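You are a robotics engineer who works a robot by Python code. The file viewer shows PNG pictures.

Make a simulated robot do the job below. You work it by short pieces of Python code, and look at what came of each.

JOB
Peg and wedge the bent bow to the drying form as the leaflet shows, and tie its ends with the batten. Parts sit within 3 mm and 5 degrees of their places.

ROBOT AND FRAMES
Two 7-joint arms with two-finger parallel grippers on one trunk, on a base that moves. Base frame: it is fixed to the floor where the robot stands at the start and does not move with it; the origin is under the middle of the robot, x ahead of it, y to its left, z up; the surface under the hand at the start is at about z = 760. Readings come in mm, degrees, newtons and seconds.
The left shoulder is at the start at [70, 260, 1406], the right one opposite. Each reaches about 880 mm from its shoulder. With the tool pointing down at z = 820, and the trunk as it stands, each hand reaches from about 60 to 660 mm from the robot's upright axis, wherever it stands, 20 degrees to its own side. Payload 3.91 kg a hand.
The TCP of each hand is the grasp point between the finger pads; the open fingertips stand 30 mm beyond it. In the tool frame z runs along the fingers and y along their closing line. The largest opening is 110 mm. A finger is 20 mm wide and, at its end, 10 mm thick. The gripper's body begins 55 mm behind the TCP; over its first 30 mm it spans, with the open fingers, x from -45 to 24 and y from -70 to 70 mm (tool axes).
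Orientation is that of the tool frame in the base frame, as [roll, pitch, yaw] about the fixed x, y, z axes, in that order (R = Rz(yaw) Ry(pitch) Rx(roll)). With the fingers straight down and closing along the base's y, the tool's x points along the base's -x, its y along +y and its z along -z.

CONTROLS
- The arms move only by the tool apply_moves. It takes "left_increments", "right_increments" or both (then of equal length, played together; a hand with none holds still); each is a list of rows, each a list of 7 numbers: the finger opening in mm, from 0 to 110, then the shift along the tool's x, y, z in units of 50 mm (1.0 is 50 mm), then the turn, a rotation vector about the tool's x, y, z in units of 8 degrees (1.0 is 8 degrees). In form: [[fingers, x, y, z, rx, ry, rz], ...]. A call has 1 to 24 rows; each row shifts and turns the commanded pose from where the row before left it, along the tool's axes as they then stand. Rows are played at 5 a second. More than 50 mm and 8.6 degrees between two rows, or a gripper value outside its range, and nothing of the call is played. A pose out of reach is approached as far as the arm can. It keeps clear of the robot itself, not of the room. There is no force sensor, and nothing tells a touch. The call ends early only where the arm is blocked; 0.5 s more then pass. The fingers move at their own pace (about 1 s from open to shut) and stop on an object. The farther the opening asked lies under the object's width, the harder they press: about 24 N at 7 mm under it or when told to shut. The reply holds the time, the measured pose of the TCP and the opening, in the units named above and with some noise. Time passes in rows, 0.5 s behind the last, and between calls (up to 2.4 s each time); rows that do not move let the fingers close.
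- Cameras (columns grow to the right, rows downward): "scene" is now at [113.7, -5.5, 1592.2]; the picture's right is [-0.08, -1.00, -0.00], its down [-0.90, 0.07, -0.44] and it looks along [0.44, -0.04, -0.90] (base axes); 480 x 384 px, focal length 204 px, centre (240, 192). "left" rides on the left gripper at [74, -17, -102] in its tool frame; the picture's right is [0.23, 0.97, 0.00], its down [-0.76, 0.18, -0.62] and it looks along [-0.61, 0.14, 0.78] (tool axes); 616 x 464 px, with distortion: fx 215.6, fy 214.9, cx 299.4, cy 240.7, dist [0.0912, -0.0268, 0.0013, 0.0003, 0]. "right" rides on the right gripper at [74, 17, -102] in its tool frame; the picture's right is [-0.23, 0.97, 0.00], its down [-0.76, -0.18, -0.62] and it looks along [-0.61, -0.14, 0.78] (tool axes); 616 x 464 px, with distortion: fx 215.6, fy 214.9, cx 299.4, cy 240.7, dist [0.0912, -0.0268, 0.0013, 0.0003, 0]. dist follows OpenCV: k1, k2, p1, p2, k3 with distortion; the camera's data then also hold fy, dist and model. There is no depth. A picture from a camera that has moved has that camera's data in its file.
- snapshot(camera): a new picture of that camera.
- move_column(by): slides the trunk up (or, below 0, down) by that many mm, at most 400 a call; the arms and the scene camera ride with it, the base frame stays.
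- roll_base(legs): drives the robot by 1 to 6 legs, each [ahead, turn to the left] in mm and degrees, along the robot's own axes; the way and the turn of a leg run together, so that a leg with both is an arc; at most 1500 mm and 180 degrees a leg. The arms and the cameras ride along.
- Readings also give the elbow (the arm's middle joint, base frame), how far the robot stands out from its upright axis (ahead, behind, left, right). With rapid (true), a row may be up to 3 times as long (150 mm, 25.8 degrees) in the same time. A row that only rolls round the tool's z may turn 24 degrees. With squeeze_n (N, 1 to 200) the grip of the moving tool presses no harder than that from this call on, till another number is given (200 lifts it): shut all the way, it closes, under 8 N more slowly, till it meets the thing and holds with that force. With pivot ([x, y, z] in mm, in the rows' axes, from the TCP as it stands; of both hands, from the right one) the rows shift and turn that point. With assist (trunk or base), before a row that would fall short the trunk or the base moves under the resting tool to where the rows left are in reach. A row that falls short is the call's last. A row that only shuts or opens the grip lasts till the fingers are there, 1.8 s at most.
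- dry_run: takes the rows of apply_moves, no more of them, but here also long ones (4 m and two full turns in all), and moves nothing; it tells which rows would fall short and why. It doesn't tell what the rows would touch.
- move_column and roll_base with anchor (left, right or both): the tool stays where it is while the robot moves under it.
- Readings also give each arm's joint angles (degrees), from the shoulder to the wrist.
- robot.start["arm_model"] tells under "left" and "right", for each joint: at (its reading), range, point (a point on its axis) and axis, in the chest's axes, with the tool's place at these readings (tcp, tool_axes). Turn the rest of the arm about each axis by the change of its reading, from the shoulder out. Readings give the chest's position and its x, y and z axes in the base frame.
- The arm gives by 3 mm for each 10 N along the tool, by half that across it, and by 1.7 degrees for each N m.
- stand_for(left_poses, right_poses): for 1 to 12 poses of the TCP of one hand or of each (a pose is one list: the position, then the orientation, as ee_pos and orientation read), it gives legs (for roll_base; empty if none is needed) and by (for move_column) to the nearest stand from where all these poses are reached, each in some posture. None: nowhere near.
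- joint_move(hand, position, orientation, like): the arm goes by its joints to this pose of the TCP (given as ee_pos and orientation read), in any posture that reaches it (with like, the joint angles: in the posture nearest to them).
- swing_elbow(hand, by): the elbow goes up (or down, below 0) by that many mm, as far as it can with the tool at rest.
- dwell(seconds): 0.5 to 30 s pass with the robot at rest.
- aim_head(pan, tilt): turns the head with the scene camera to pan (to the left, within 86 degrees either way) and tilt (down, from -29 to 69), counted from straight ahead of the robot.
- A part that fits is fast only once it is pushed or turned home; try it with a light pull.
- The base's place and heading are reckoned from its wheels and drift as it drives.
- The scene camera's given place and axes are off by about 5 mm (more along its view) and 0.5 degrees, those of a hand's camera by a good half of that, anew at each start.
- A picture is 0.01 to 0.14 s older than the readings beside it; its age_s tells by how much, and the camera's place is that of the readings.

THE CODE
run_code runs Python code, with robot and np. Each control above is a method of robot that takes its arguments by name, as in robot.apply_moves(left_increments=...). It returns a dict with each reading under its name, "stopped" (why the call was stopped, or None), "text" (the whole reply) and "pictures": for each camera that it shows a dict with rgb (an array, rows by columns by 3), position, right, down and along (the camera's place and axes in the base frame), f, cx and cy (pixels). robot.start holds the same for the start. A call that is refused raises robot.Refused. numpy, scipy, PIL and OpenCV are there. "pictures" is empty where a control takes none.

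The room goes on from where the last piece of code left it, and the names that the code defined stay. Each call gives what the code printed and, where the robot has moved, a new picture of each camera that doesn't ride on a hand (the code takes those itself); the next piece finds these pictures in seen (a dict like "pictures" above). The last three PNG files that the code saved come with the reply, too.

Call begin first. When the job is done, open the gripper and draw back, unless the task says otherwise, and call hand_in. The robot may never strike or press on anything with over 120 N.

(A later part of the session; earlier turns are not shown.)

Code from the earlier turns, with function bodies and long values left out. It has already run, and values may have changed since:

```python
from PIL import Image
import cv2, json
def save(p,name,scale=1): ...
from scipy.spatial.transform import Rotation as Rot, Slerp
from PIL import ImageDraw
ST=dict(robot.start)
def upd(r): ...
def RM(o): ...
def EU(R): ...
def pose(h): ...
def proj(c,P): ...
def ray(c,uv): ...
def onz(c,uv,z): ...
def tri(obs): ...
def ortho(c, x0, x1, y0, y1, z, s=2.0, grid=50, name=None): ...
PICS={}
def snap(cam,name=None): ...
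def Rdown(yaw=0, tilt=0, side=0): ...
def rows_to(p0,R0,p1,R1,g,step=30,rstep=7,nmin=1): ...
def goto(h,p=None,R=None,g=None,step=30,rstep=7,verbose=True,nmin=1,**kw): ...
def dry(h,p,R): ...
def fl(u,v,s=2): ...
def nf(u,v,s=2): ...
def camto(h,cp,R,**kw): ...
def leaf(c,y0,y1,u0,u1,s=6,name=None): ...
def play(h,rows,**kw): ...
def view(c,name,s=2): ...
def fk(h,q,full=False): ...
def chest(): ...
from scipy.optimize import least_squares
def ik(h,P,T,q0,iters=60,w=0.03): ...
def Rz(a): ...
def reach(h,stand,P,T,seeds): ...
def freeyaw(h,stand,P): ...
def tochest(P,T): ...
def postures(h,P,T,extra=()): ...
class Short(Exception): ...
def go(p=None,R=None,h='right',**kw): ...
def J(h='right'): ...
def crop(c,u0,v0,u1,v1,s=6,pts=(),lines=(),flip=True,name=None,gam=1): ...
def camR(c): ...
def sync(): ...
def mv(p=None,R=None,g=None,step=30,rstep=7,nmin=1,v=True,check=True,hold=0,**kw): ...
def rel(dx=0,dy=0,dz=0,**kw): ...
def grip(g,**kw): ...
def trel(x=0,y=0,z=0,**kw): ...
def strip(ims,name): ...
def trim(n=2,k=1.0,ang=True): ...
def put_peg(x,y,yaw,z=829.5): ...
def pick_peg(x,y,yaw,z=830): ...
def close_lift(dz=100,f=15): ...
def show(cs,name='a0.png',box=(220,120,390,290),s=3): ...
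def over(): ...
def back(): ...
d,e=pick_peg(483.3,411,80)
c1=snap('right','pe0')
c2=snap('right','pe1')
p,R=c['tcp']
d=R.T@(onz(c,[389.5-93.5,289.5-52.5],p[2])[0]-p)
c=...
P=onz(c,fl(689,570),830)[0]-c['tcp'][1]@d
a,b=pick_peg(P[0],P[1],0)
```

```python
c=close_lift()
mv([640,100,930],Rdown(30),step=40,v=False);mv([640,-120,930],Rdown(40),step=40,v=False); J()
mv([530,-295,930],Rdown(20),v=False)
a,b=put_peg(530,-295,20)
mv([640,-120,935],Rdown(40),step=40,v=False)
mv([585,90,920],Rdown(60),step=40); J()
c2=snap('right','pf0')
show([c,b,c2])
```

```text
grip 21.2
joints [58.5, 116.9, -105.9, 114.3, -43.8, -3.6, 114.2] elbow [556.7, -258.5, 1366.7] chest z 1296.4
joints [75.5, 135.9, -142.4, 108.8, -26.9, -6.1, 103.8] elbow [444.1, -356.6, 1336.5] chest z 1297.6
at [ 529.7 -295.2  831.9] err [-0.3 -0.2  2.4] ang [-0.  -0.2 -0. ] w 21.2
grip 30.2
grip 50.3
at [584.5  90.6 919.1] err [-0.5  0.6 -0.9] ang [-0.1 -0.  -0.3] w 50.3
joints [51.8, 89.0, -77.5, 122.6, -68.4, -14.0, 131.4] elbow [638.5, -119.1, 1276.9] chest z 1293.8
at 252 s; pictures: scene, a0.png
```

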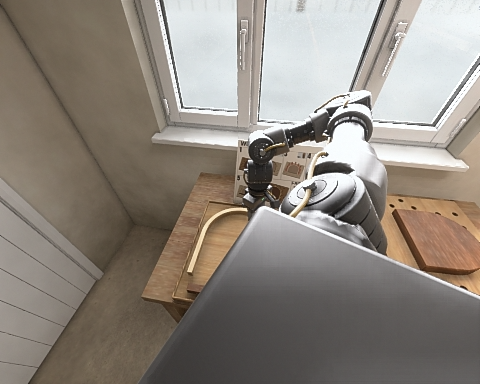

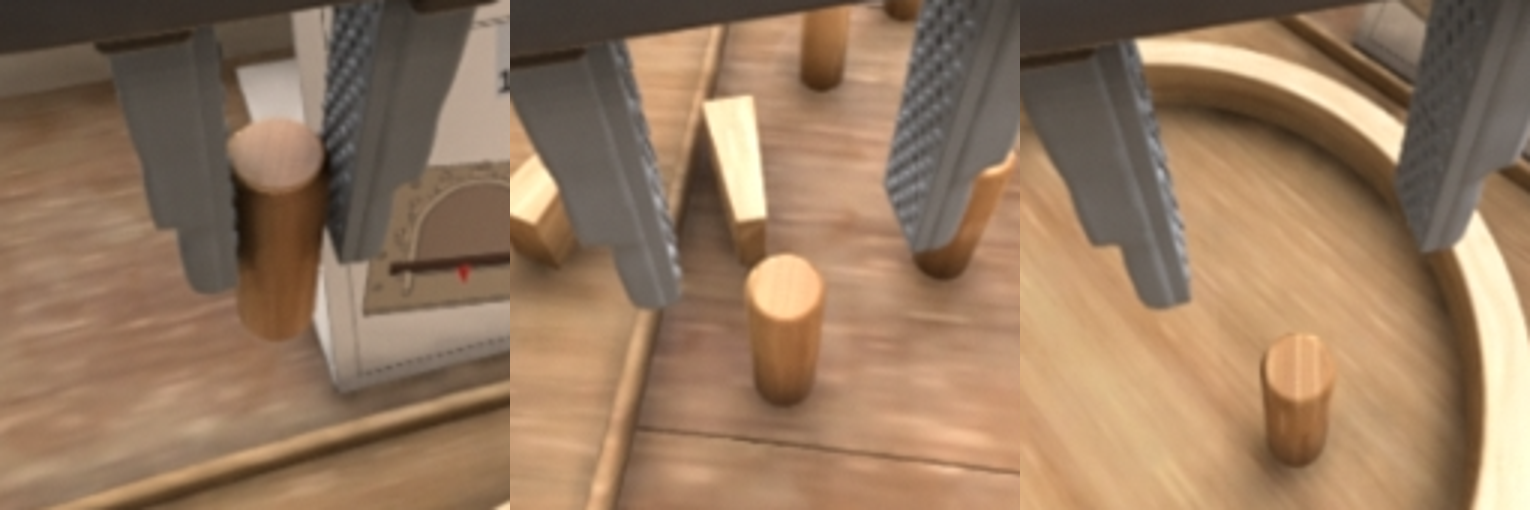

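```python
pts={'h1':(846,-523,835),'h2':(851,-617,835),'h3':(832,-707,835),'h4':(770,-776,835),'h5':(680,-800,835),'h7':(520,-725,835),'h9':(490,-545,835),'w':(800,-250,800),'bow':(671,52,800),'peg':(585,88,835),'bat':(335,100,800),'w2':(445,-340,800),'w3':(400,-165,800)}
def famA(stand,P):
    x,y,hd,z=stand; Rb=Rz(hd); Pc=Rb.T@(np.array(P,float)-[x,y,z]); best=(-999,None)
    for s in ([83,60,-100,80,-70,-5,100],[95,110,-115,70,-60,0,80]):
        q,e,m=ik('right',Pc,Rdown(-30),s,40)
        m=m if e<2 else -e
        if m>best[0]:best=(m,q)
    return '%d/%d'%(best[0],best[1][3])
for stand in [(10,-330,45,1290),(10,-330,55,1290),(10,-330,55,1240),(10,-400,55,1290),(10,-400,55,1240),(10,-400,65,1290),(10,-300,45,1240)]:
    print(stand,{k:famA(stand,P) for k,P in pts.items()})
```

```text
(10, -330, 45, 1290) {'h1': '19/21', 'h2': '7/15', 'h3': '6/11', 'h4': '22/24', 'h5': '55/64', 'h7': '37/106', 'h9': '18/125', 'w': '9/19', 'bow': '-224/20', 'peg': '-197/12', 'bat': '-44/20', 'w2': '-41/122', 'w3': '-90/103'}
(10, -330, 55, 1290) {'h1': '27/32', 'h2': '18/20', 'h3': '13/15', 'h4': '34/36', 'h5': '12/40', 'h7': '12/101', 'h9': '17/126', 'w': '22/36', 'bow': '-126/10', 'peg': '9/22', 'bat': '10/49', 'w2': '-3/127', 'w3': '-76/112'}
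(10, -330, 55, 1240) {'h1': '19/41', 'h2': '22/24', 'h3': '19/21', 'h4': '45/47', 'h5': '16/60', 'h7': '17/108', 'h9': '10/133', 'w': '18/48', 'bow': '-59/17', 'peg': '15/26', 'bat': '-13/56', 'w2': '-45/136', 'w3': '-116/121'}
(10, -400, 55, 1290) {'h1': '24/35', 'h2': '24/26', 'h3': '24/26', 'h4': '51/53', 'h5': '42/75', 'h7': '31/112', 'h9': '14/129', 'w': '19/21', 'bow': '-227/3', 'peg': '-163/18', 'bat': '-63/12', 'w2': '-35/122', 'w3': '-61/99'}
(10, -400, 55, 1240) {'h1': '17/45', 'h2': '20/34', 'h3': '25/33', 'h4': '51/59', 'h5': '31/80', 'h7': '25/118', 'h9': '6/137', 'w': '17/30', 'bow': '-202/19', 'peg': '-185/13', 'bat': '0/21', 'w2': '-75/131', 'w3': '-94/108'}
(10, -400, 65, 1290) {'h1': '34/47', 'h2': '37/39', 'h3': '37/39', 'h4': '-133/33', 'h5': '17/57', 'h7': '7/107', 'h9': '14/129', 'w': '24/40', 'bow': '-151/7', 'peg': '-40/17', 'bat': '13/39', 'w2': '16/127', 'w3': '-49/109'}
(10, -300, 45, 1240) {'h1': '20/26', 'h2': '9/17', 'h3': '6/13', 'h4': '20/22', 'h5': '48/64', 'h7': '34/108', 'h9': '12/131', 'w': '17/32', 'bow': '-176/13', 'peg': '0/21', 'bat': '-16/47', 'w2': '-67/133', 'w3': '-129/117'}
at 252 s; pictures: none, as the robot has not moved
```

```python
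print('plank foot',onz(PICS['back'],[fl(152,475),fl(252,462)],0))
sR=PICS['sR']
for z in (0,600,800): print(z,onz(sR,[nf(828,470),nf(848,518),nf(880,585)],z))
print(tri([(PICS['back'],fl(152,475)),(sR,nf(828,470))]))
mv([560,-60,1000],Rdown(40)); J()
r=upd(robot.aim_head(pan=-86,tilt=40)); c=snap('scene','sB'); save(c,'a0.png',2)
```

```text
plank foot [[-1059.7  -828.6     0. ]
 [ -917.9  -602.6     0. ]]
0 [[-1255.9  -845.4     0. ]
 [-1254.1  -655.4     0. ]
 [-1265.8  -430.4     0. ]]
600 [[-737.3 -540.6  600. ]
 [-736.2 -425.7  600. ]
 [-743.2 -289.6  600. ]]
800 [[-564.4 -439.   800. ]
 [-563.5 -349.1  800. ]
 [-569.  -242.7  800. ]]
(array([-1548.6, -1004.1,  -349.1]), [3.2132174910207616, 1.75168145710493])
at [560.6 -59.5 999.3] err [ 0.6  0.5 -0.7] ang [-0.1 -0.1 -0.1] w 50.3
joints [55.1, 119.7, -85.4, 138.8, -60.0, -7.9, 138.1] elbow [550.5, -260.2, 1386.7] chest z 1291.8
at 255 s; pictures: scene, a0.png
```

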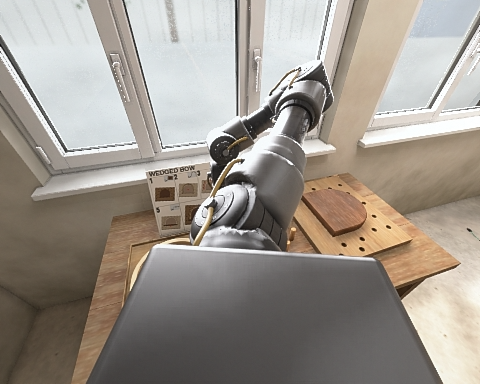

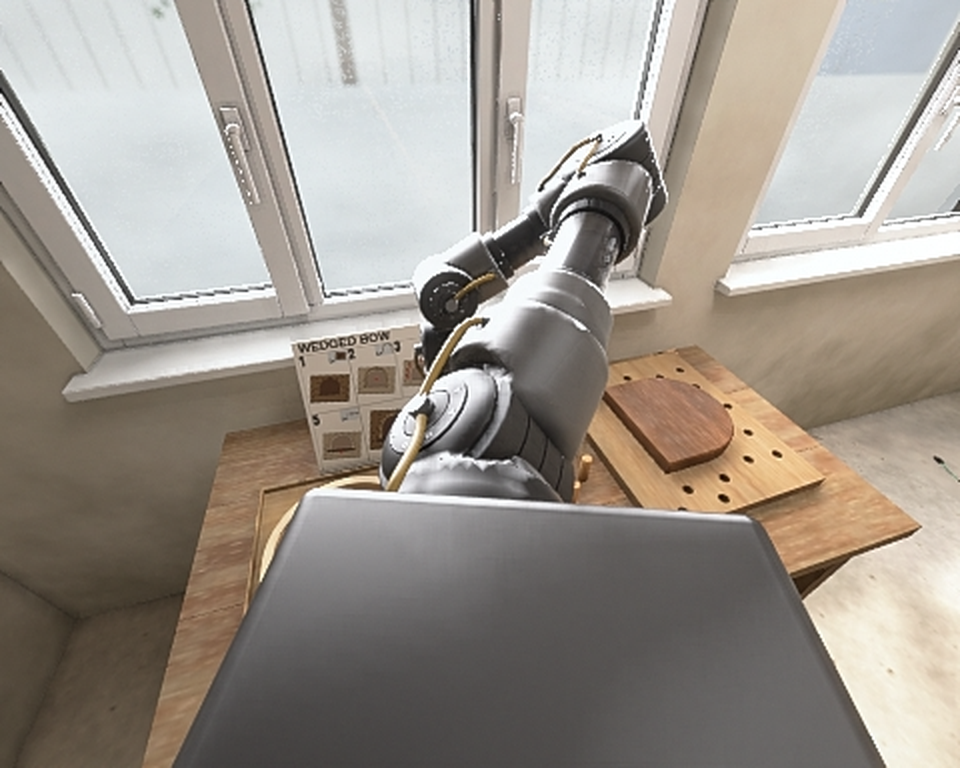

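```python
r=upd(robot.roll_base(legs=[[-520,0],[0,-30]])); print(r['stopped'],ST['robot x, y, heading'])
x,y,hd=ST['robot x, y, heading']
d=(0-x)/np.cos(np.radians(hd)); print(d,y+d*np.sin(np.radians(hd)))
if r['stopped'] is None and d<260:
    r=upd(robot.roll_base(legs=[[float(d),0]])); print(r['stopped'],ST['robot x, y, heading'])
    r=upd(robot.roll_base(legs=[[0,float(61-ST['robot x, y, heading'][2])]])); print(r['stopped'],ST['robot x, y, heading'])
print(r['text']); sync()
r=upd(robot.aim_head(pan=-50,tilt=45))
```

```text
None [-174.8, -488.0, 40.8]
230.91300094358078 -337.11668745427767
None [3.2, -344.6, 40.0]
None [1.2, -341.7, 61.0]
time: 262.9
left_ee_pos: [-57.1, 179.2, 1004.7]
left_orientation: [-179.7, 12.1, -118.8]
left_gripper_width: 109.9
left_joint angles: [108.0, 46.4, -123.5, 133.7, -65.1, -16.6, 172.6]
left_elbow: [-280.9, 203.8, 1366.9]
right_ee_pos: [548.5, -488.8, 1001.4]
right_orientation: [-179.8, -0.1, -149.3]
right_gripper_width: 50.3
right_joint angles: [55.0, 119.6, -85.0, 138.7, -60.1, -7.7, 138.2]
right_elbow: [507.4, -685.4, 1385.1]
trunk travel left (down, up): [-802.0, 138.0]
robot x, y, heading: [1.2, -341.7, 61.0]
stands out: [458.0, 284.0, 597.0, 667.0]
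chest position: [4.4, -340.2, 1292.4]
chest axes: [[0.4841, 0.875, -0.0006], [-0.875, 0.4841, -0.002], [-0.0015, 0.0014, 1.0]]
head pan, tilt: [-86.0, 40.0]
at 264 s; pictures: scene
```

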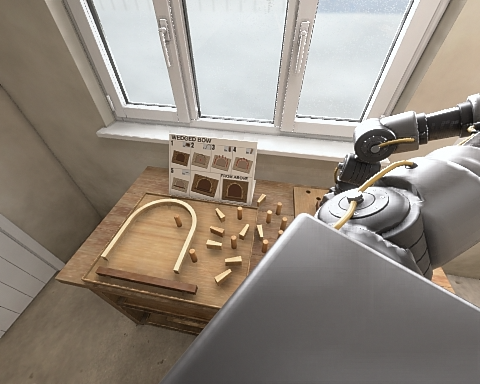

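```python
upd(robot.dwell(seconds=2)); sync()
CAL=[]
def calview(p,R):
    try: mv(p,R,step=40,v=False,hold=2)
    except Short as e: print('skip',p,str(e)[:150]); return
    upd(robot.dwell(seconds=0.7))
    c=snap('right'); CAL.append(c); print(len(CAL)-1,p,ST['right_joint angles'],pose('right')[0]-p); return c
c=calview([640,-560,1000],Rdown(20))
c=calview([660,-640,1000],Rdown(-30))
c=calview([680,-680,1000],Rdown(-90))
ims=[ortho(c,380,940,-880,-380,793,1.0) for c in CAL]; strip(ims,'a0.png')
```

```text
0 [640, -560, 1000] [56.1, 122.0, -88.8, 115.5, -57.1, 3.9, 126.0] [ 0.9  1.3 -0.5]
1 [660, -640, 1000] [60.8, 125.6, -95.9, 102.7, -56.9, 10.0, 160.2] [0.3 1.1 1.1]
skip [680, -680, 1000] right hand would fall short: row 5, 6, 7, 8, 9 (row 5: joint 5, 7 at its end (1 is at the shoulder); short by 3.0 mm and 6.0 degrees; another posture
at 271 s; pictures: scene, a0.png
```

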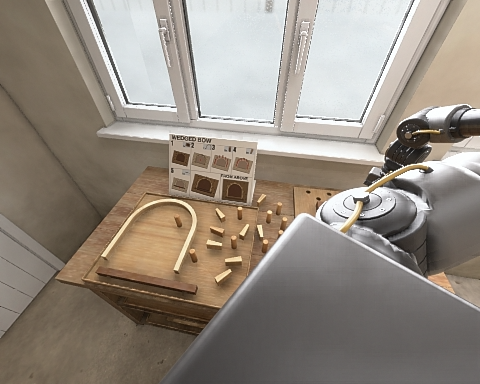

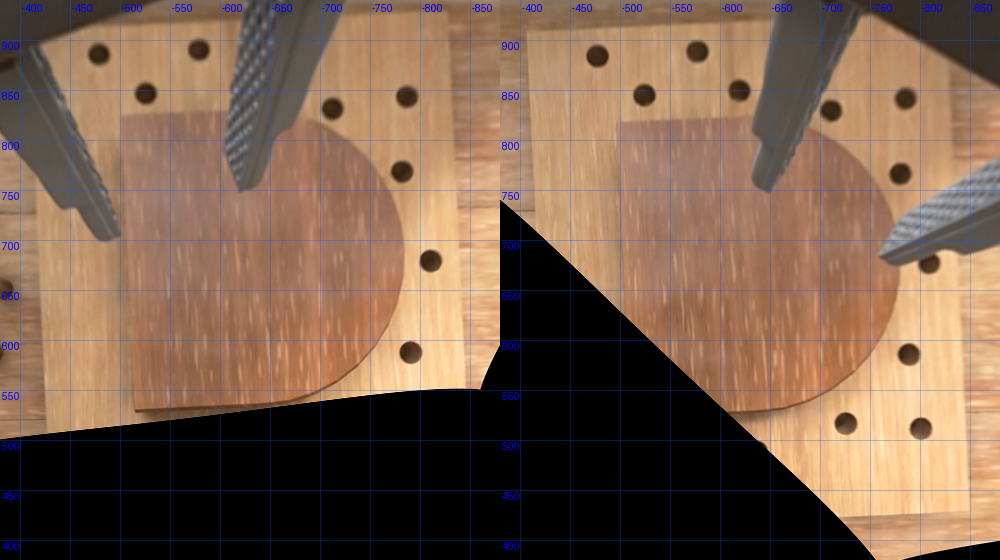

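```python
for p,R in [([600,-640,930],Rdown(0)),([540,-620,900],Rdown(40)),([560,-600,980],Rdown(90)),([640,-600,1020],Rdown(130)),([540,-620,930],Rdown(170)),([540,-680,900],Rdown(210)),([600,-720,960],Rdown(250)),([700,-740,900],Rdown(270)),([740,-660,960],Rdown(200,-10)),([780,-600,920],Rdown(130,-10)),([780,-560,900],Rdown(90,0,10)),([790,-580,900],Rdown(20,10)),([740,-720,900],Rdown(0,10)),([660,-700,980],Rdown(40,-15,-10)),([520,-540,880],Rdown(90,0))]:
    calview(p,R)
```

```text
2 [600, -640, 930] [64.6, 125.6, -113.4, 110.3, -43.7, 0.1, 132.5] [ 1.   1.2 -0.4]
3 [540, -620, 900] [64.6, 124.9, -124.1, 119.9, -34.0, -10.7, 95.4] [-0.1  0.3  1. ]
4 [560, -600, 980] [52.6, 129.8, -103.0, 125.9, -42.1, -3.4, 52.7] [ 0.3  0.2 -0.8]
5 [640, -600, 1020] [44.5, 127.1, -88.5, 113.4, -46.7, 10.2, 11.6] [0.5 1.4 0.7]
6 [540, -620, 930] [50.4, 124.9, -116.8, 123.0, -27.3, -8.0, -31.7] [ 0.1  1.3 -0.4]
7 [540, -680, 900] [52.8, 123.4, -129.9, 112.7, -16.7, -2.3, -80.0] [-0.3  2.3  0.1]
8 [600, -720, 960] [39.5, 125.4, -118.0, 103.1, -16.0, 14.0, -119.4] [ 1.3 -0.2 -1. ]
9 [700, -740, 900] [41.4, 107.7, -125.1, 75.6, -8.4, 27.4, -133.0] [ 0.6  0.7 -0.5]
10 [740, -660, 960] [54.3, 118.0, -105.5, 87.8, -32.6, 14.5, -71.2] [ 0.9  1.3 -0.2]
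11 [780, -600, 920] [63.4, 103.5, -102.3, 80.0, -53.0, 2.1, 0.9] [0.  1.2 0. ]
12 [780, -560, 900] [62.7, 90.4, -103.0, 57.1, -63.7, 26.1, 30.8] [0.8 2.1 1.4]
13 [790, -580, 900] [73.3, 105.7, -112.0, 78.9, -43.4, 8.2, 108.6] [0.6 1.5 0.6]
14 [740, -720, 900] [79.2, 117.4, -123.0, 74.6, -39.9, 11.4, 114.4] [1.8 0.6 0.6]
15 [660, -700, 980] [51.2, 118.1, -98.0, 96.2, -60.9, 3.3, 92.3] [-0.1  0.3  0.1]
16 [520, -540, 880] [62.4, 112.4, -124.8, 127.7, -31.7, -22.8, 60.1] [0.5 1.1 0.2]
at 312 s; pictures: scene
```

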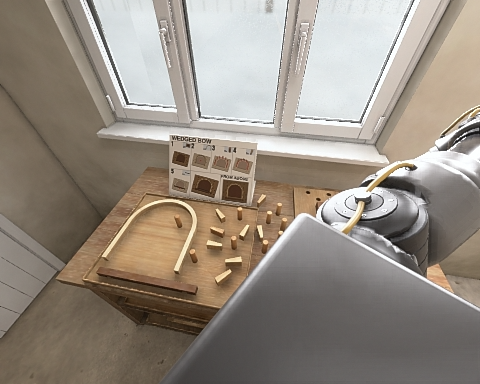

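```python
from scipy.ndimage import map_coordinates
def gray(c):
    if 'gray' not in c: c['gray']=c['rgb'].astype(np.float32)@np.array([.45,.4,.15],np.float32)
    return c['gray']
def samp(c,P,img=None):
    uv=proj(c,P.reshape(-1,3)); g=gray(c) if img is None else img
    ok=(uv[:,0]>1)&(uv[:,0]<614)&(uv[:,1]>1)&(uv[:,1]<462)
    v=map_coordinates(g,[np.clip(uv[:,1],0,463),np.clip(uv[:,0],0,615)],order=1); v[~ok]=np.nan
    return v.reshape(P.shape[:-1])
def fitcirc(X):
    A=np.c_[2*X,np.ones(len(X))]; s=np.linalg.lstsq(A,(X**2).sum(1),rcond=None)[0]; return s[:2],np.sqrt(s[2]+s[0]**2+s[1]**2)
def hole(c,xy,z,search=12,r0=11.5):
    xy=np.array(xy[:2],float); th=np.linspace(0,2*np.pi,48,endpoint=False); U=np.c_[np.cos(th),np.sin(th)]
    def ring(cs,r): 
        Q=cs[:,None,:]+r*U[None]; return samp(c,np.concatenate([Q,np.full(Q.shape[:2]+(1,),z)],-1))
    if search:
        g=np.arange(-search,search+.1,1.); cs=xy+np.stack(np.meshgrid(g,g),-1).reshape(-1,2)
        sc=np.mean(ring(cs,r0+3)-ring(cs,r0-3),1)
        if np.all(np.isnan(sc)): return None
        xy=cs[np.nanargmax(sc)]
    rs=np.arange(r0-5,r0+5.01,.125)
    for it in range(3):
        Q=xy+rs[None,:,None]*U[:,None,:]; V=samp(c,np.concatenate([Q,np.full(Q.shape[:2]+(1,),z)],-1))
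        if np.isnan(V).any(): return None
        lo=V[:,8:16].mean(1); hi=V[:,-16:-8].mean(1); E=[]
        for k in range(48):
            if hi[k]<1.3*lo[k]+10: continue
            m=(lo[k]+hi[k])/2; i=np.where((V[k,:-1]<m)&(V[k,1:]>=m))[0]
            if len(i)==0: continue
            i=i[np.argmin(abs(rs[i]-r0))]; E.append(xy+U[k]*(rs[i]+.125*(m-V[k,i])/(V[k,i+1]-V[k,i])))
        if len(E)<40: return None
        E=np.array(E); xy,r=fitcirc(E)
    res=np.std(np.linalg.norm(E-xy,axis=1)-r)
    return xy,r,res,len(E)
H0=np.array([(846,-524),(850,-619),(830,-711),(767,-781),(678,-809),(587,-789),(517,-725),(489,-635),(484,-540),(885,-478),(889,-578),(843,-786),(512,-800),(445,-598),(440,-498)],float)
OBS=[]
for i,c in enumerate(CAL):
    s=''
    for j,h in enumerate(H0):
        o=hole(c,h,793)
        if o and o[2]<0.45 and 10<o[1]<13:
            P=np.r_[o[0],793]; dist=np.linalg.norm(P-c['position'])
            OBS.append((i,j,proj(c,P)[0],dist,o[1])); s+=' %d:%.1f'%(j,o[1])
    print(i,s)
print(len(OBS))
```

```text
0  0:10.8 2:10.9 3:10.9 4:11.1 5:11.2 9:10.8 10:10.8 11:10.9
1  0:11.0 1:10.9 2:10.7 3:10.8 5:11.0 6:11.2 9:11.1 10:11.0 11:10.8 12:11.1
2  4:10.9 5:11.1 6:11.2 12:11.2
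3  3:10.9 4:11.1 5:11.2 6:11.2 7:11.2 8:11.2 11:10.9 13:11.2 14:11.2
4  0:10.9 1:11.0 2:11.0 7:11.2 8:11.1 9:10.9 10:11.0 13:11.2 14:11.1
5  0:11.1 6:11.1 7:11.1 9:11.0 10:11.2 13:11.2
6  6:11.1 12:11.2 13:11.1
7  5:11.1 8:11.2 12:11.1 13:11.2 14:11.2
8  3:11.1 4:11.2 5:11.0 6:11.1 7:11.2 8:11.2 11:11.2 12:11.0 13:11.3
9  2:11.3 3:11.1 4:11.1 5:11.1 6:11.2 11:11.2 12:11.1
10  0:11.3 1:11.3 2:11.2 3:11.1 4:11.0 11:11.2
11  0:11.1 1:11.2 9:11.0 10:11.2
12  1:11.3 10:11.2 14:11.1
13  1:10.9 2:11.0 10:10.9 11:11.1
14  0:11.1 1:11.1 2:10.9 3:11.1 4:11.3 9:10.9 10:11.0
15  2:10.9 4:11.0 5:11.1 6:11.2 7:11.3 8:11.2
16  8:11.2 9:11.0 13:11.2 14:11.1
104
at 312 s; pictures: none, as the robot has not moved
```

```python
np.set_printoptions(precision=2,suppress=True)
# nominal mount from the data
tn=np.mean([c['tcp'][1].T@(c['position']-c['tcp'][0]) for c in CAL],0)
Rn=Rot.from_matrix([c['tcp'][1].T@camR(c) for c in CAL]).mean().as_matrix()
print(tn,EU(Rn),np.std([c['tcp'][1].T@(c['position']-c['tcp'][0]) for c in CAL],0))
def toolpose(c):
    if 'tool' in c: return c['tool']
    Ra=camR(c)@Rn.T; Rb=c['tcp'][1]; R=Rot.from_matrix([Ra,Rb]).mean().as_matrix()
    p=(c['position']-R@tn+c['tcp'][0])/2
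    c['tool']=(p,R); return p,R
INT0=dict(f=215.6,fy=214.9,cx=299.4,cy=240.7,dist=np.array([0.0912,-0.0268,0.0013,0.0003,0]))
def mkcam(p,R,t,Rc,I=INT0,**kw):
    M=R@Rc; return dict(position=p+R@t,right=M[:,0],down=M[:,1],along=M[:,2],**I,**kw)
def bundle(views,OBS,nh,X0,intr=False,sp=0.4,sa=0.06):
    nv=len(views); TP=[toolpose(c) for c in views]
    byv=[[o for o in OBS if o[0]==i] for i in range(nv)]
    def unpack(x):
        t=tn+x[:3]; Rc=Rn@Rot.from_rotvec(np.radians(x[3:6])).as_matrix()
        I=dict(INT0); I['f']+=x[6]; I['fy']+=x[6]+x[7]; I['cx']+=x[8]; I['cy']+=x[9]; I['dist']=INT0['dist']+np.r_[x[10:12]*.01,0,0,0]
        xy=x[15:15+2*nh].reshape(-1,2); z=x[12]+((xy-[670,-640])@x[13:15])/1000
        return t,Rc,I,np.c_[xy,z],x[15+2*nh:].reshape(-1,6)
    def f(x):
        t,Rc,I,X,D=unpack(x); r=[]
        for i in range(nv):
            if not byv[i]: continue
            c=mkcam(TP[i][0]+D[i,:3],Rot.from_rotvec(np.radians(D[i,3:])).as_matrix()@TP[i][1],t,Rc,I)
            r.append(((proj(c,X[[o[1] for o in byv[i]]])-np.array([o[2] for o in byv[i]]))/0.12).ravel())
        return np.r_[np.concatenate(r),(D[:,:3]/sp).ravel(),(D[:,3:]/sa).ravel(),x[6:12]/(3 if intr else 1e-3),x[13:15]/2,x[:3]/5]
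    x0=np.r_[np.zeros(12),793,0,0,X0.ravel(),np.zeros(6*nv)]
    s=least_squares(f,x0,loss='soft_l1',f_scale=2)
    sd=np.sqrt(np.diag(np.linalg.pinv(s.jac.T@s.jac)))
    print('mount',s.x[:6],'+-',sd[:6]); print('intr',s.x[6:12],'+-',sd[6:12]); print('z',s.x[12:15],sd[12:15])
    n=2*len(OBS); print('px rms',np.std(s.fun[:n])*.12,'pose rms',unpack(s.x)[4].std(0))
    return unpack(s.x)
o1=bundle(CAL,OBS,15,H0); o2=bundle(CAL,OBS,15,H0,intr=True)
print(o1[3]); print(o1[4])
```

```text
[  73.78   17.1  -102.88] [-38.54  -0.01 103.16] [0.76 0.91 0.95]
mount [-0.42  2.47  1.22 -0.03 -0.01  0.07] +- [0.18 0.16 0.99 0.03 0.04 0.05]
intr [ 0. -0. -0. -0. -0. -0.] +- [0. 0. 0. 0. 0. 0.]
z [791.61  -0.04  -1.12] [1.09 0.82 0.81]
px rms 0.04836349475965384 pose rms [0.35 0.22 0.36 0.02 0.03 0.05]
mount [-0.29  1.97  1.42  0.02 -0.01  0.09] +- [0.49 0.24 1.19 0.09 0.04 0.05]
intr [ 0.15 -0.14 -0.42 -0.25  0.01 -0.01] +- [0.42 0.28 0.12 0.46 0.12 0.05]
z [791.34  -0.13  -0.67] [1.12 0.83 0.81]
px rms 0.03364645641993488 pose rms [0.36 0.21 0.32 0.02 0.03 0.04]
[[ 845.71 -522.05  791.47]
 [ 850.02 -616.9   791.57]
 [ 830.07 -708.43  791.68]
 [ 767.14 -777.66  791.76]
 [ 678.06 -806.08  791.79]
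 [ 586.72 -786.15  791.77]
 [ 517.59 -723.29  791.7 ]
 [ 489.02 -634.12  791.61]
 [ 484.43 -539.33  791.5 ]
 [ 884.88 -475.17  791.41]
 [ 889.3  -575.1   791.53]
 [ 841.94 -782.55  791.76]
 [ 512.76 -798.11  791.79]
 [ 445.96 -596.19  791.57]
 [ 441.13 -496.37  791.45]]
[[-0.34  0.39  0.1   0.04  0.01 -0.01]
 [-0.04  0.15 -0.72  0.    0.04 -0.04]
 [ 0.19  0.15  0.45 -0.01 -0.01  0.04]
 [ 0.48  0.3  -0.75  0.03  0.01 -0.02]
 [ 0.03  0.1   0.45 -0.04  0.01  0.06]
 [-0.28 -0.25 -0.05 -0.01  0.06 -0.1 ]
 [ 0.15 -0.26  0.    0.02  0.    0.07]
 [-0.01 -0.03 -0.23 -0.05 -0.01 -0.04]
 [-0.79  0.14  0.27  0.02  0.05 -0.02]
 [ 0.19 -0.44 -0.17 -0.01 -0.02  0.01]
 [ 0.17  0.15  0.19  0.01 -0.02 -0.05]
 [ 0.49 -0.01  0.31  0.01 -0.03  0.  ]
 [-0.29  0.17 -0.45  0.   -0.01  0.01]
 [-0.06 -0.29  0.31  0.   -0.01 -0.06]
 [-0.59 -0.09  0.24 -0.    0.02 -0.01]
 [ 0.43 -0.04 -0.19 -0.   -0.04  0.08]
 [ 0.06 -0.15 -0.03  0.01 -0.01  0.11]]
at 312 s; pictures: none, as the robot has not moved
```

```python
TC,RC,_,HOLES,DD=o1; ZB=791.6
def cal(c,D=None):
    p,R=toolpose(c)
    if D is not None: p=p+D[:3]; R=Rot.from_rotvec(np.radians(D[3:])).as_matrix()@R
    return mkcam(p,R,TC,RC,rgb=c['rgb'],tool=(p,R),tcp=c['tcp'])
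CALC=[cal(c,D) for c,D in zip(CAL,DD)]
# board frame: u to the right, v up in the plan view; origin midway between holes 1 and 7 
ua=(HOLES[8]+HOLES[7]-HOLES[0]-HOLES[1])[:2]+(HOLES[14]+HOLES[13]-HOLES[9]-HOLES[10])[:2]; ua/=np.linalg.norm(ua)
va=np.array([-ua[1],ua[0]]); BO=(HOLES[1]+HOLES[7])[:2]/2
def toB(P): return (np.atleast_2d(P)[:,:2]-BO)@np.array([ua,va]).T
def frB(q,z=None):
    q=np.atleast_2d(q); P=BO+q[:,:2]@np.array([ua,va])
    return P if z is None else np.c_[P,np.full(len(P),z)]
print(ua,va,BO,np.degrees(np.arctan2(va[1],va[0]))); HB=toB(HOLES); print(HB)
# plan view
imgs=[np.array(leaf(PICS['plan%d'%i],-200,-30,0,150,8)) for i in (1,3,2,4,0)]
ref=cv2.cvtColor(imgs[0],cv2.COLOR_RGB2GRAY).astype(np.float32); acc=[imgs[0].astype(np.float32)]
mask=np.zeros(ref.shape,np.uint8); mask[250:1080,300:1130]=1
for im in imgs[1:]:
    g=cv2.cvtColor(im,cv2.COLOR_RGB2GRAY).astype(np.float32)
    W=np.eye(3,dtype=np.float32); s,_=cv2.phaseCorrelate(ref[380:1100,200:1200],g[380:1100,200:1200]); W[0,2],W[1,2]=s
    cc,W=cv2.findTransformECC(ref,g,W,cv2.MOTION_HOMOGRAPHY,(3,100,1e-6),mask,5); print(cc)
    acc.append(cv2.warpPerspective(im,W,ref.shape[::-1],flags=cv2.INTER_CUBIC|cv2.WARP_INVERSE_MAP).astype(np.float32))
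PL=np.median(acc,0)
pp=np.array([(327,832),(325,641),(371,461),(502,326),(681,277),(861,323),(993,454),(1044,633),(1048,821),(247,924),(244,724),(353,312),(1007,305),(1126,711),(1129,909)],float)
print(len(pp)); Image.fromarray(np.clip((PL-20)*1.7,0,255).astype(np.uint8)).save('a0.png')
```

```text
[-1.   -0.05] [ 0.05 -1.  ] [ 669.52 -625.51] -87.26822004584592
[[-180.91  -94.95]
 [-180.71    0.  ]
 [-156.41   90.47]
 [ -90.26  156.63]
 [   0.08  180.77]
 [  90.37  156.51]
 [ 156.42   90.43]
 [ 180.71   -0.  ]
 [ 180.77  -94.91]
 [-222.27 -139.91]
 [-221.93  -39.88]
 [-164.74  165.08]
 [ 164.82  164.93]
 [ 221.91  -39.94]
 [ 221.98 -139.88]]
0.9883860969622152
0.9877969346398692
0.9786155953941862
0.9840736612748929
15
at 312 s; pictures: a0.png
```

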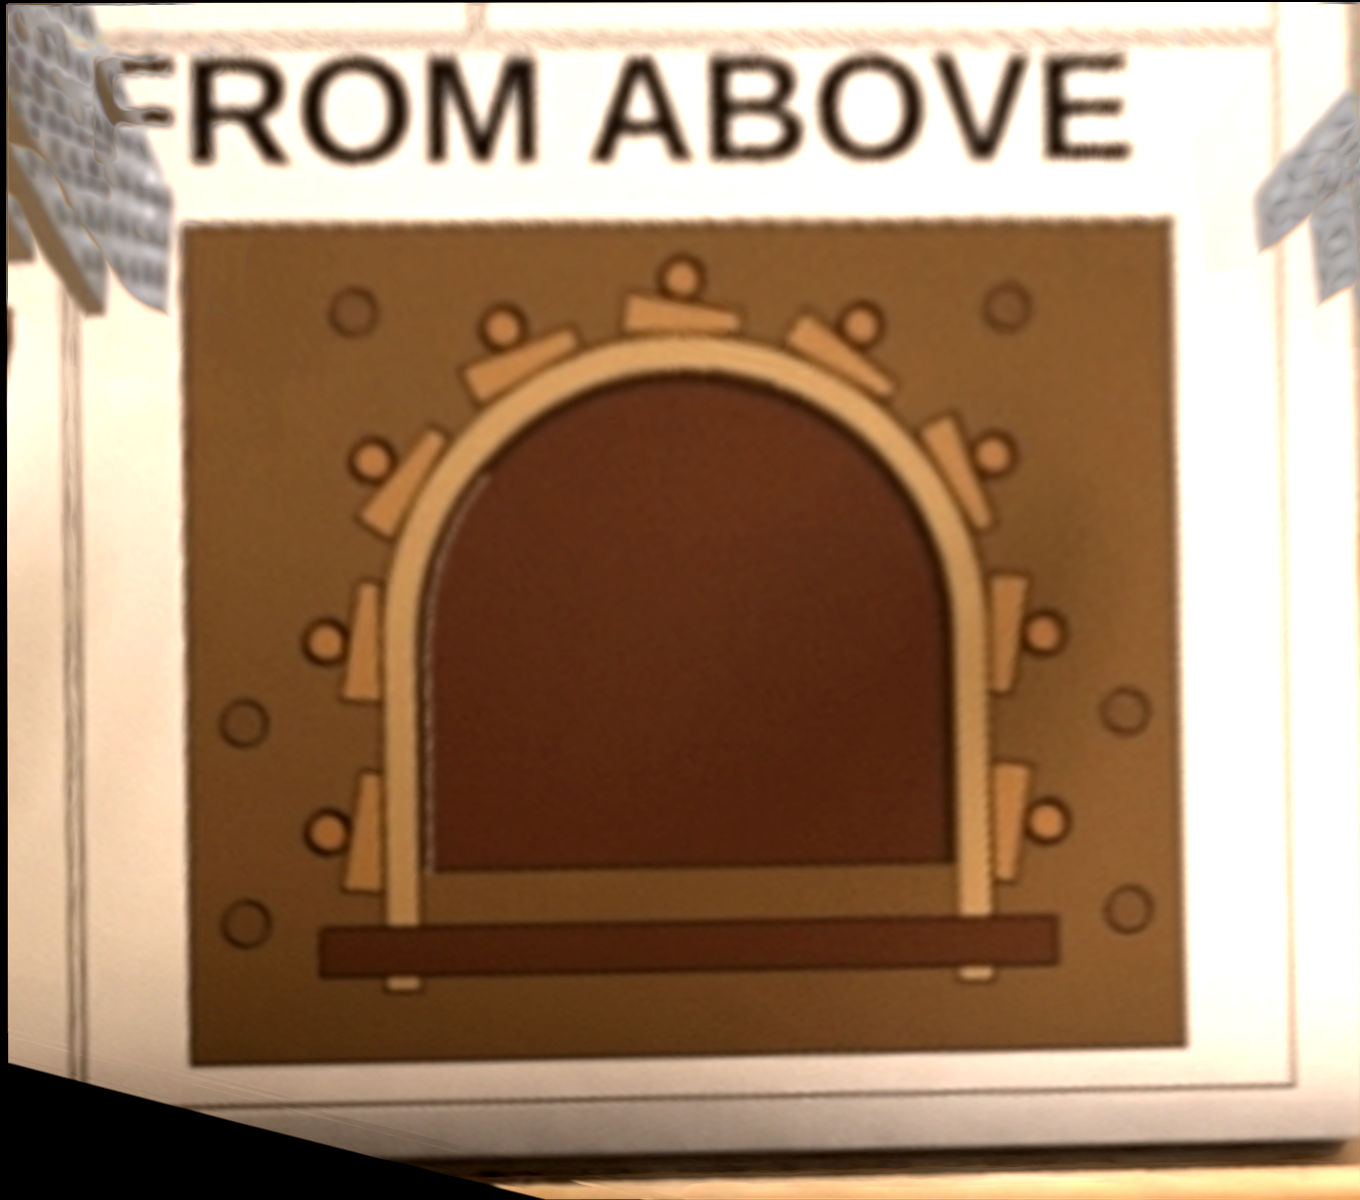

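```python
HBi=np.array([(-180.73,-95),(-180.73,0)]+[(180.73*np.cos(np.radians(a)),180.73*np.sin(np.radians(a))) for a in(150,120,90,60,30)]+[(180.73,0),(180.73,-95),(-222,-140),(-222,-40),(-165,165),(165,165),(222,-40),(222,-140)])
G=PL@np.array([.45,.4,.15])
def ringfit(p,r0):
    p=np.array(p,float); th=np.linspace(0,2*np.pi,48,endpoint=False); U=np.c_[np.cos(th),np.sin(th)]; rs=np.arange(r0-7,r0+7,.25)
    for it in range(3):
        Q=p+rs[None,:,None]*U[:,None,:]; V=map_coordinates(G,[Q[...,1],Q[...,0]],order=1)
        E=p+U*rs[V.argmin(1)][:,None]; p,r=fitcirc(E)
    return p,r
rf=[ringfit(p,21) for p in pp]; pp2=np.array([a for a,b in rf]); print([round(b,1) for a,b in rf])
Hm,_=cv2.findHomography(HBi,pp2,0)
print((cv2.perspectiveTransform(pp2[None],np.linalg.inv(Hm))[0]-HBi).T)
def planimg(u0,u1,v0,v1,s,grid=10):
    W=int((u1-u0)*s);H=int((v1-v0)*s); UU,VV=np.meshgrid(u0+(np.arange(W)+.5)/s,v1-(np.arange(H)+.5)/s)
    q=cv2.perspectiveTransform(np.stack([UU,VV],-1).reshape(1,-1,2),Hm).reshape(H,W,2).astype(np.float32)
    I=Image.fromarray(np.clip((cv2.remap(PL.astype(np.float32),q[...,0],q[...,1],cv2.INTER_CUBIC)-20)*1.7,0,255).astype(np.uint8)); d=ImageDraw.Draw(I,'RGBA')
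    for u in np.arange(np.ceil(u0/grid)*grid,u1,grid): d.line([((u-u0)*s,0),((u-u0)*s,H)],fill=(0,200,255,60)); d.text(((u-u0)*s+1,1),str(int(u)),fill=(255,255,255,255))
    for v in np.arange(np.ceil(v0/grid)*grid,v1,grid): d.line([(0,(v1-v)*s),(W,(v1-v)*s)],fill=(0,200,255,60)); d.text((1,(v1-v)*s),str(int(v)),fill=(255,255,255,255))
    return I
strip([planimg(-205,-105,-190,45,5),planimg(105,205,-190,45,5)],'a0.png')
planimg(-120,120,110,200,6).save('a1.png')
def pprof(a,b,n=400):
    t=np.linspace(0,1,n)[:,None]; P=np.array(a,float)*(1-t)+np.array(b,float)*t
    q=cv2.perspectiveTransform(P[None],Hm)[0]; return P,map_coordinates(G,[q[:,1],q[:,0]],order=1)
from scipy.signal import find_peaks
def darks(a,b,ax,off=(0,0)):
    V=0
    for k in np.linspace(-1,1,9): P,v=pprof(np.array(a)+k*np.array(off),np.array(b)+k*np.array(off)); V=V+v/9
    P,_=pprof(a,b); i,_=find_peaks(-V,prominence=2.5); return P[i,ax]
print('v along left wedge',darks((-157,-140),(-157,45),1,(2,0)))
print('v along right wedge',darks((157,-140),(157,45),1,(2,0)))
print('u along top wedge',darks((-45,157),(45,157),0,(0,2)))
print('v left leg',darks((-143,-190),(-143,-120),1,(4,0)),'right',darks((143,-190),(143,-120),1,(4,0)))
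print('v centre',darks((0,-220),(0,-100),1,(80,0)),darks((0,120),(0,200),1,(3,0)))
print('u batten',darks((-200,-156),(200,-156),0,(0,8)))
print('u legs',darks((-200,-45),(200,-45),0,(0,8)))
for v in(-20,20,-115,-75): print('u at',v,darks((-200,v),(200,v),0,(0,2)))
```

```text
[np.float64(21.1), np.float64(21.1), np.float64(21.0), np.float64(21.2), np.float64(21.2), np.float64(21.0), np.float64(21.3), np.float64(20.8), np.float64(20.8), np.float64(21.9), np.float64(21.4), np.float64(21.1), np.float64(20.2), np.float64(20.9), np.float64(21.1)]
[[-0.09 -0.   -0.07 -0.04  0.02  0.06  0.01  0.07  0.18  0.01  0.07  0.06
  -0.04 -0.27  0.04]
 [ 0.02 -0.01  0.01  0.01  0.03 -0.05 -0.13  0.01  0.04  0.08 -0.1  -0.01
   0.12  0.05 -0.06]]
v along left wedge [-126.09  -95.49  -82.97  -64.42  -31.04  -16.2     1.88   31.09]
v along right wedge [-125.16 -115.89  -94.56  -63.5   -31.04   31.55]
u along top wedge [-31.92 -15.68  31.92]
v left leg [-175.61 -165.09 -144.56] right [-175.79 -164.74 -144.74]
v centre [-207.97 -165.86 -143.61 -113.53] [131.03 153.28 170.93 191.58]
u batten [-183.96  182.96]
u legs [-154.89 -133.83 -123.81  130.83  154.89]
u at -20 [-173.93 -153.88 -133.83 -124.81  130.83  153.88  167.92]
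u at 20 [-167.92 -152.88 -131.83 -121.8   129.82  152.88  173.93]
u at -115 [-173.93 -152.88 -133.83 -124.81  129.82  152.88  167.92]
u at -75 [-166.92 -153.88 -132.83 -117.79  130.83  152.88  174.94]
at 312 s; pictures: a0.png, a1.png
```

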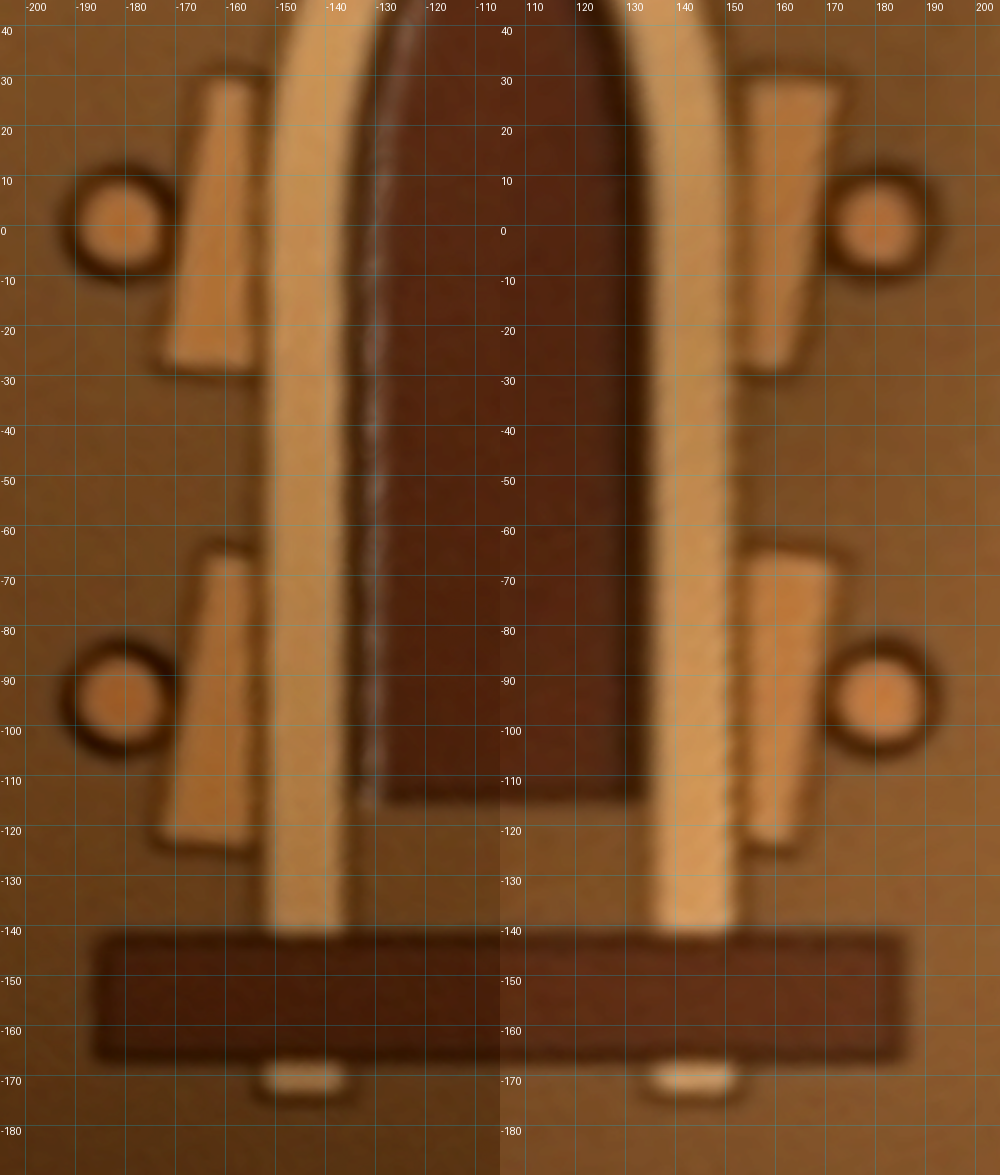

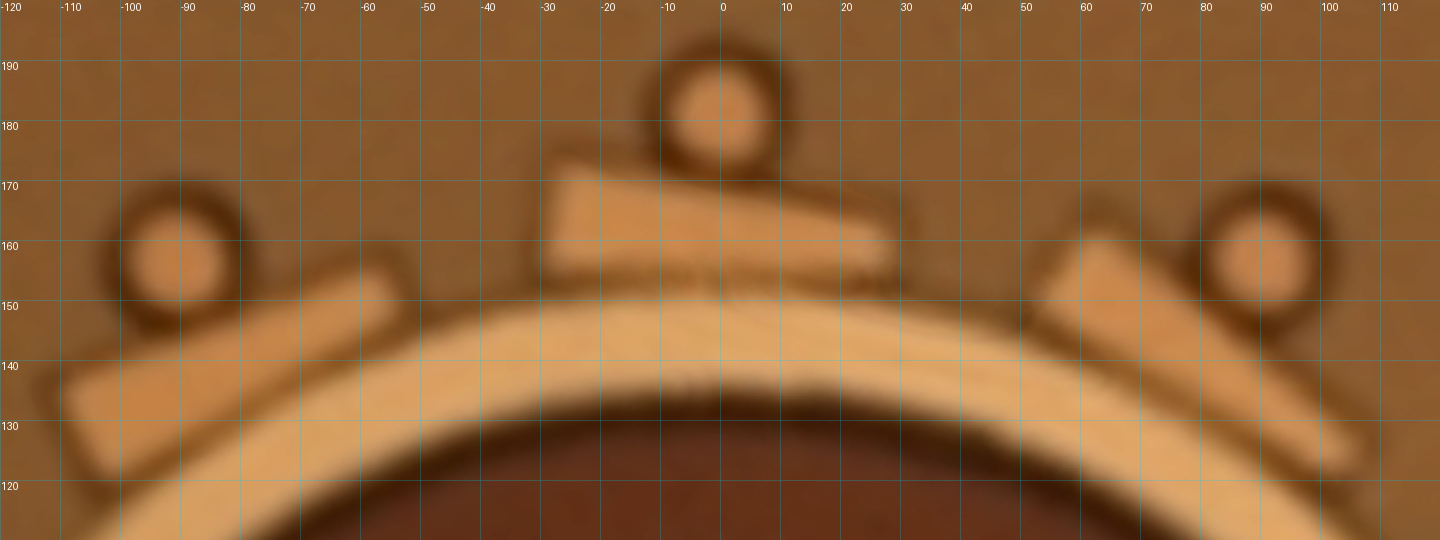

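```python
def edges(c,P,N,w=4,pol=0,minc=6,img=None):
    # P: model points, N: 3D search directions. returns offsets along N of the strongest step, and contrast
    ts=np.arange(-w,w+.01,.2); Q=P[:,None,:]+ts[None,:,None]*N[:,None,:]
    V=samp(c,Q,img); bad=np.isnan(V).any(1); V=np.nan_to_num(V)
    from scipy.ndimage import gaussian_filter1d
    D=gaussian_filter1d(V,3,axis=1,order=1,mode='nearest')/.2
    S=np.abs(D) if pol==0 else pol*D
    i=S[:,2:-2].argmax(1)+2; k=np.arange(len(P)); a,b,cc=S[k,i-1],S[k,i],S[k,i+1]
    t=ts[i]+.2*0.5*(a-cc)/np.minimum(a-2*b+cc,-1e-6)
    ok=~bad&(b>minc)&(i>2)&(i<len(ts)-3)
    return t,ok,b
def Bv(c,u0,u1,v0,v1,z,s=3,grid=20,lines=(),gam=1):
    W=int((u1-u0)*s);H=int((v1-v0)*s); UU,VV=np.meshgrid(u0+(np.arange(W)+.5)/s,v1-(np.arange(H)+.5)/s)
    uv=proj(c,frB(np.c_[UU.ravel(),VV.ravel()],z)).reshape(H,W,2).astype(np.float32)
    im=cv2.remap(c['rgb'],uv[...,0],uv[...,1],cv2.INTER_CUBIC)
    if gam!=1: im=(255*(im/255.)**gam).astype(np.uint8)
    I=Image.fromarray(im); d=ImageDraw.Draw(I,'RGBA')
    if grid:
        for u in np.arange(np.ceil(u0/grid)*grid,u1,grid): d.line([((u-u0)*s,0),((u-u0)*s,H)],fill=(0,90,255,50)); d.text(((u-u0)*s+1,1),str(int(u)),fill=(0,0,255,255))
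        for v in np.arange(np.ceil(v0/grid)*grid,v1,grid): d.line([(0,(v1-v)*s),(W,(v1-v)*s)],fill=(0,90,255,50)); d.text((1,(v1-v)*s),str(int(v)),fill=(0,0,255,255))
    for L in lines: d.line([((p[0]-u0)*s,(v1-p[1])*s) for p in L],fill=(0,255,0,200))
    return I
def ushape(r,vend,n=60):
    a=np.linspace(np.pi,0,n); return np.vstack([[(-r,vend)],np.c_[r*np.cos(a),r*np.sin(a)],[(r,vend)]])
strip([Bv(CALC[i],-200,200,-150,200,820,1.6,50,[ushape(134,-115)]) for i in(1,8)],'a0.png')
for i in(0,1,2,3,4,5,8,9,10,11,15):
    c=CALC[i]; a=np.radians(np.arange(0,181,3)); n=np.c_[np.cos(a),np.sin(a)]
    P=frB(134*n,820); N=np.c_[n@np.array([ua,va]),np.zeros(len(n))]
    t,ok,b=edges(c,P,N,6,pol=1,minc=5)
    slope=((P-c['position'])*N).sum(1)/(c['position'][2]-820)
    CALC[i]['fe']=(t,ok&(slope>0.05),slope,n)
T=np.concatenate([CALC[i]['fe'][0][CALC[i]['fe'][1]] for i in(0,1,2,3,4,5,8,9,10,11,15)]);S=np.concatenate([CALC[i]['fe'][2][CALC[i]['fe'][1]] for i in(0,1,2,3,4,5,8,9,10,11,15)]);Nn=np.concatenate([CALC[i]['fe'][3][CALC[i]['fe'][1]] for i in(0,1,2,3,4,5,8,9,10,11,15)])
s=least_squares(lambda x:x[0]+x[1]*S+Nn@x[2:4]-T,np.zeros(4),loss='cauchy',f_scale=.3); print('dr,dz,du,dv',s.x,len(T),np.median(abs(s.fun)))
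```

```text
dr,dz,du,dv [-0.84  4.02  0.1  -0.59] 417 0.27115049368553334
at 312 s; pictures: a0.png
```

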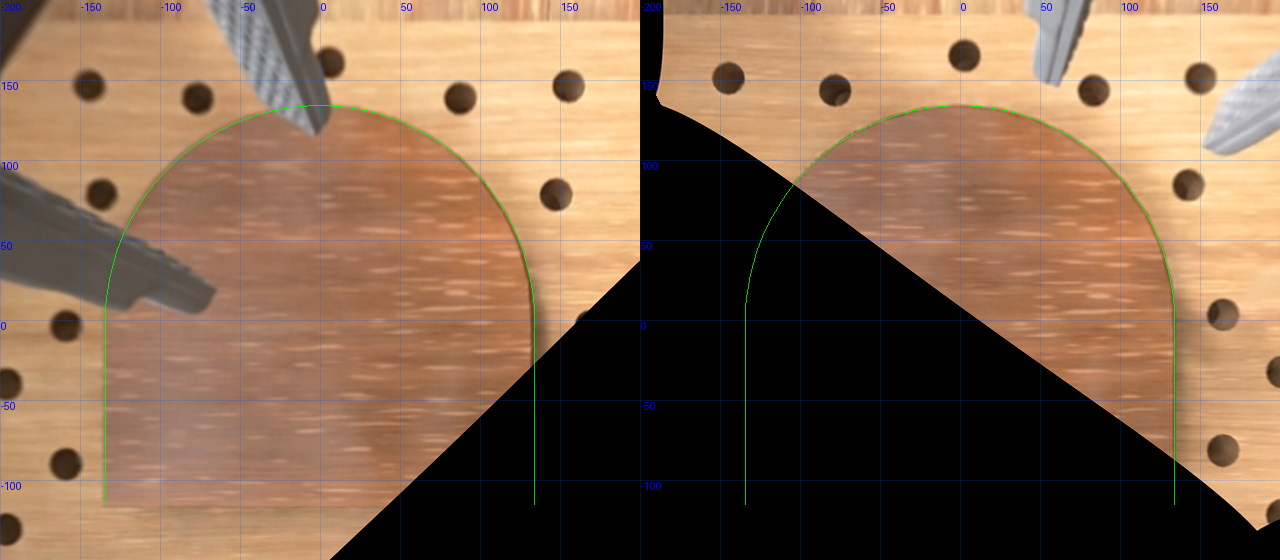

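```python
def look(name=None,wait=0.5):
    if wait: upd(robot.dwell(seconds=wait))
    c=cal(snap('right'))
    if name: PICS[name]=c
    return c
mv([560,-480,950],Rdown(80),step=40,v=False)
mv([640,-260,950],Rdown(60),step=40,v=False); J()
c=look('w0')
mv([600,-60,950],Rdown(80),step=40,v=False); J()
c=look('w1')
mv([560,60,960],Rdown(90),step=40,v=False); J()
c=look('w2')
ortho(PICS['w2'],280,780,-120,360,790,2,name='a0.png'); ortho(PICS['w0'],380,860,-420,20,790,2.4,name='a1.png')
```

```text
joints [64.2, 77.1, -75.5, 109.7, -81.7, -8.8, 122.4] elbow [634.2, -491.4, 1255.4] chest z 1296.1
joints [90.8, 45.9, -109.1, 89.8, -71.4, 0.5, 115.0] elbow [628.6, -280.0, 1291.1] chest z 1297.0
joints [92.4, 25.7, -112.1, 67.8, -71.4, 10.0, 104.2] elbow [561.9, -165.2, 1296.4] chest z 1292.0
at 319 s; pictures: scene, a0.png, a1.png
```

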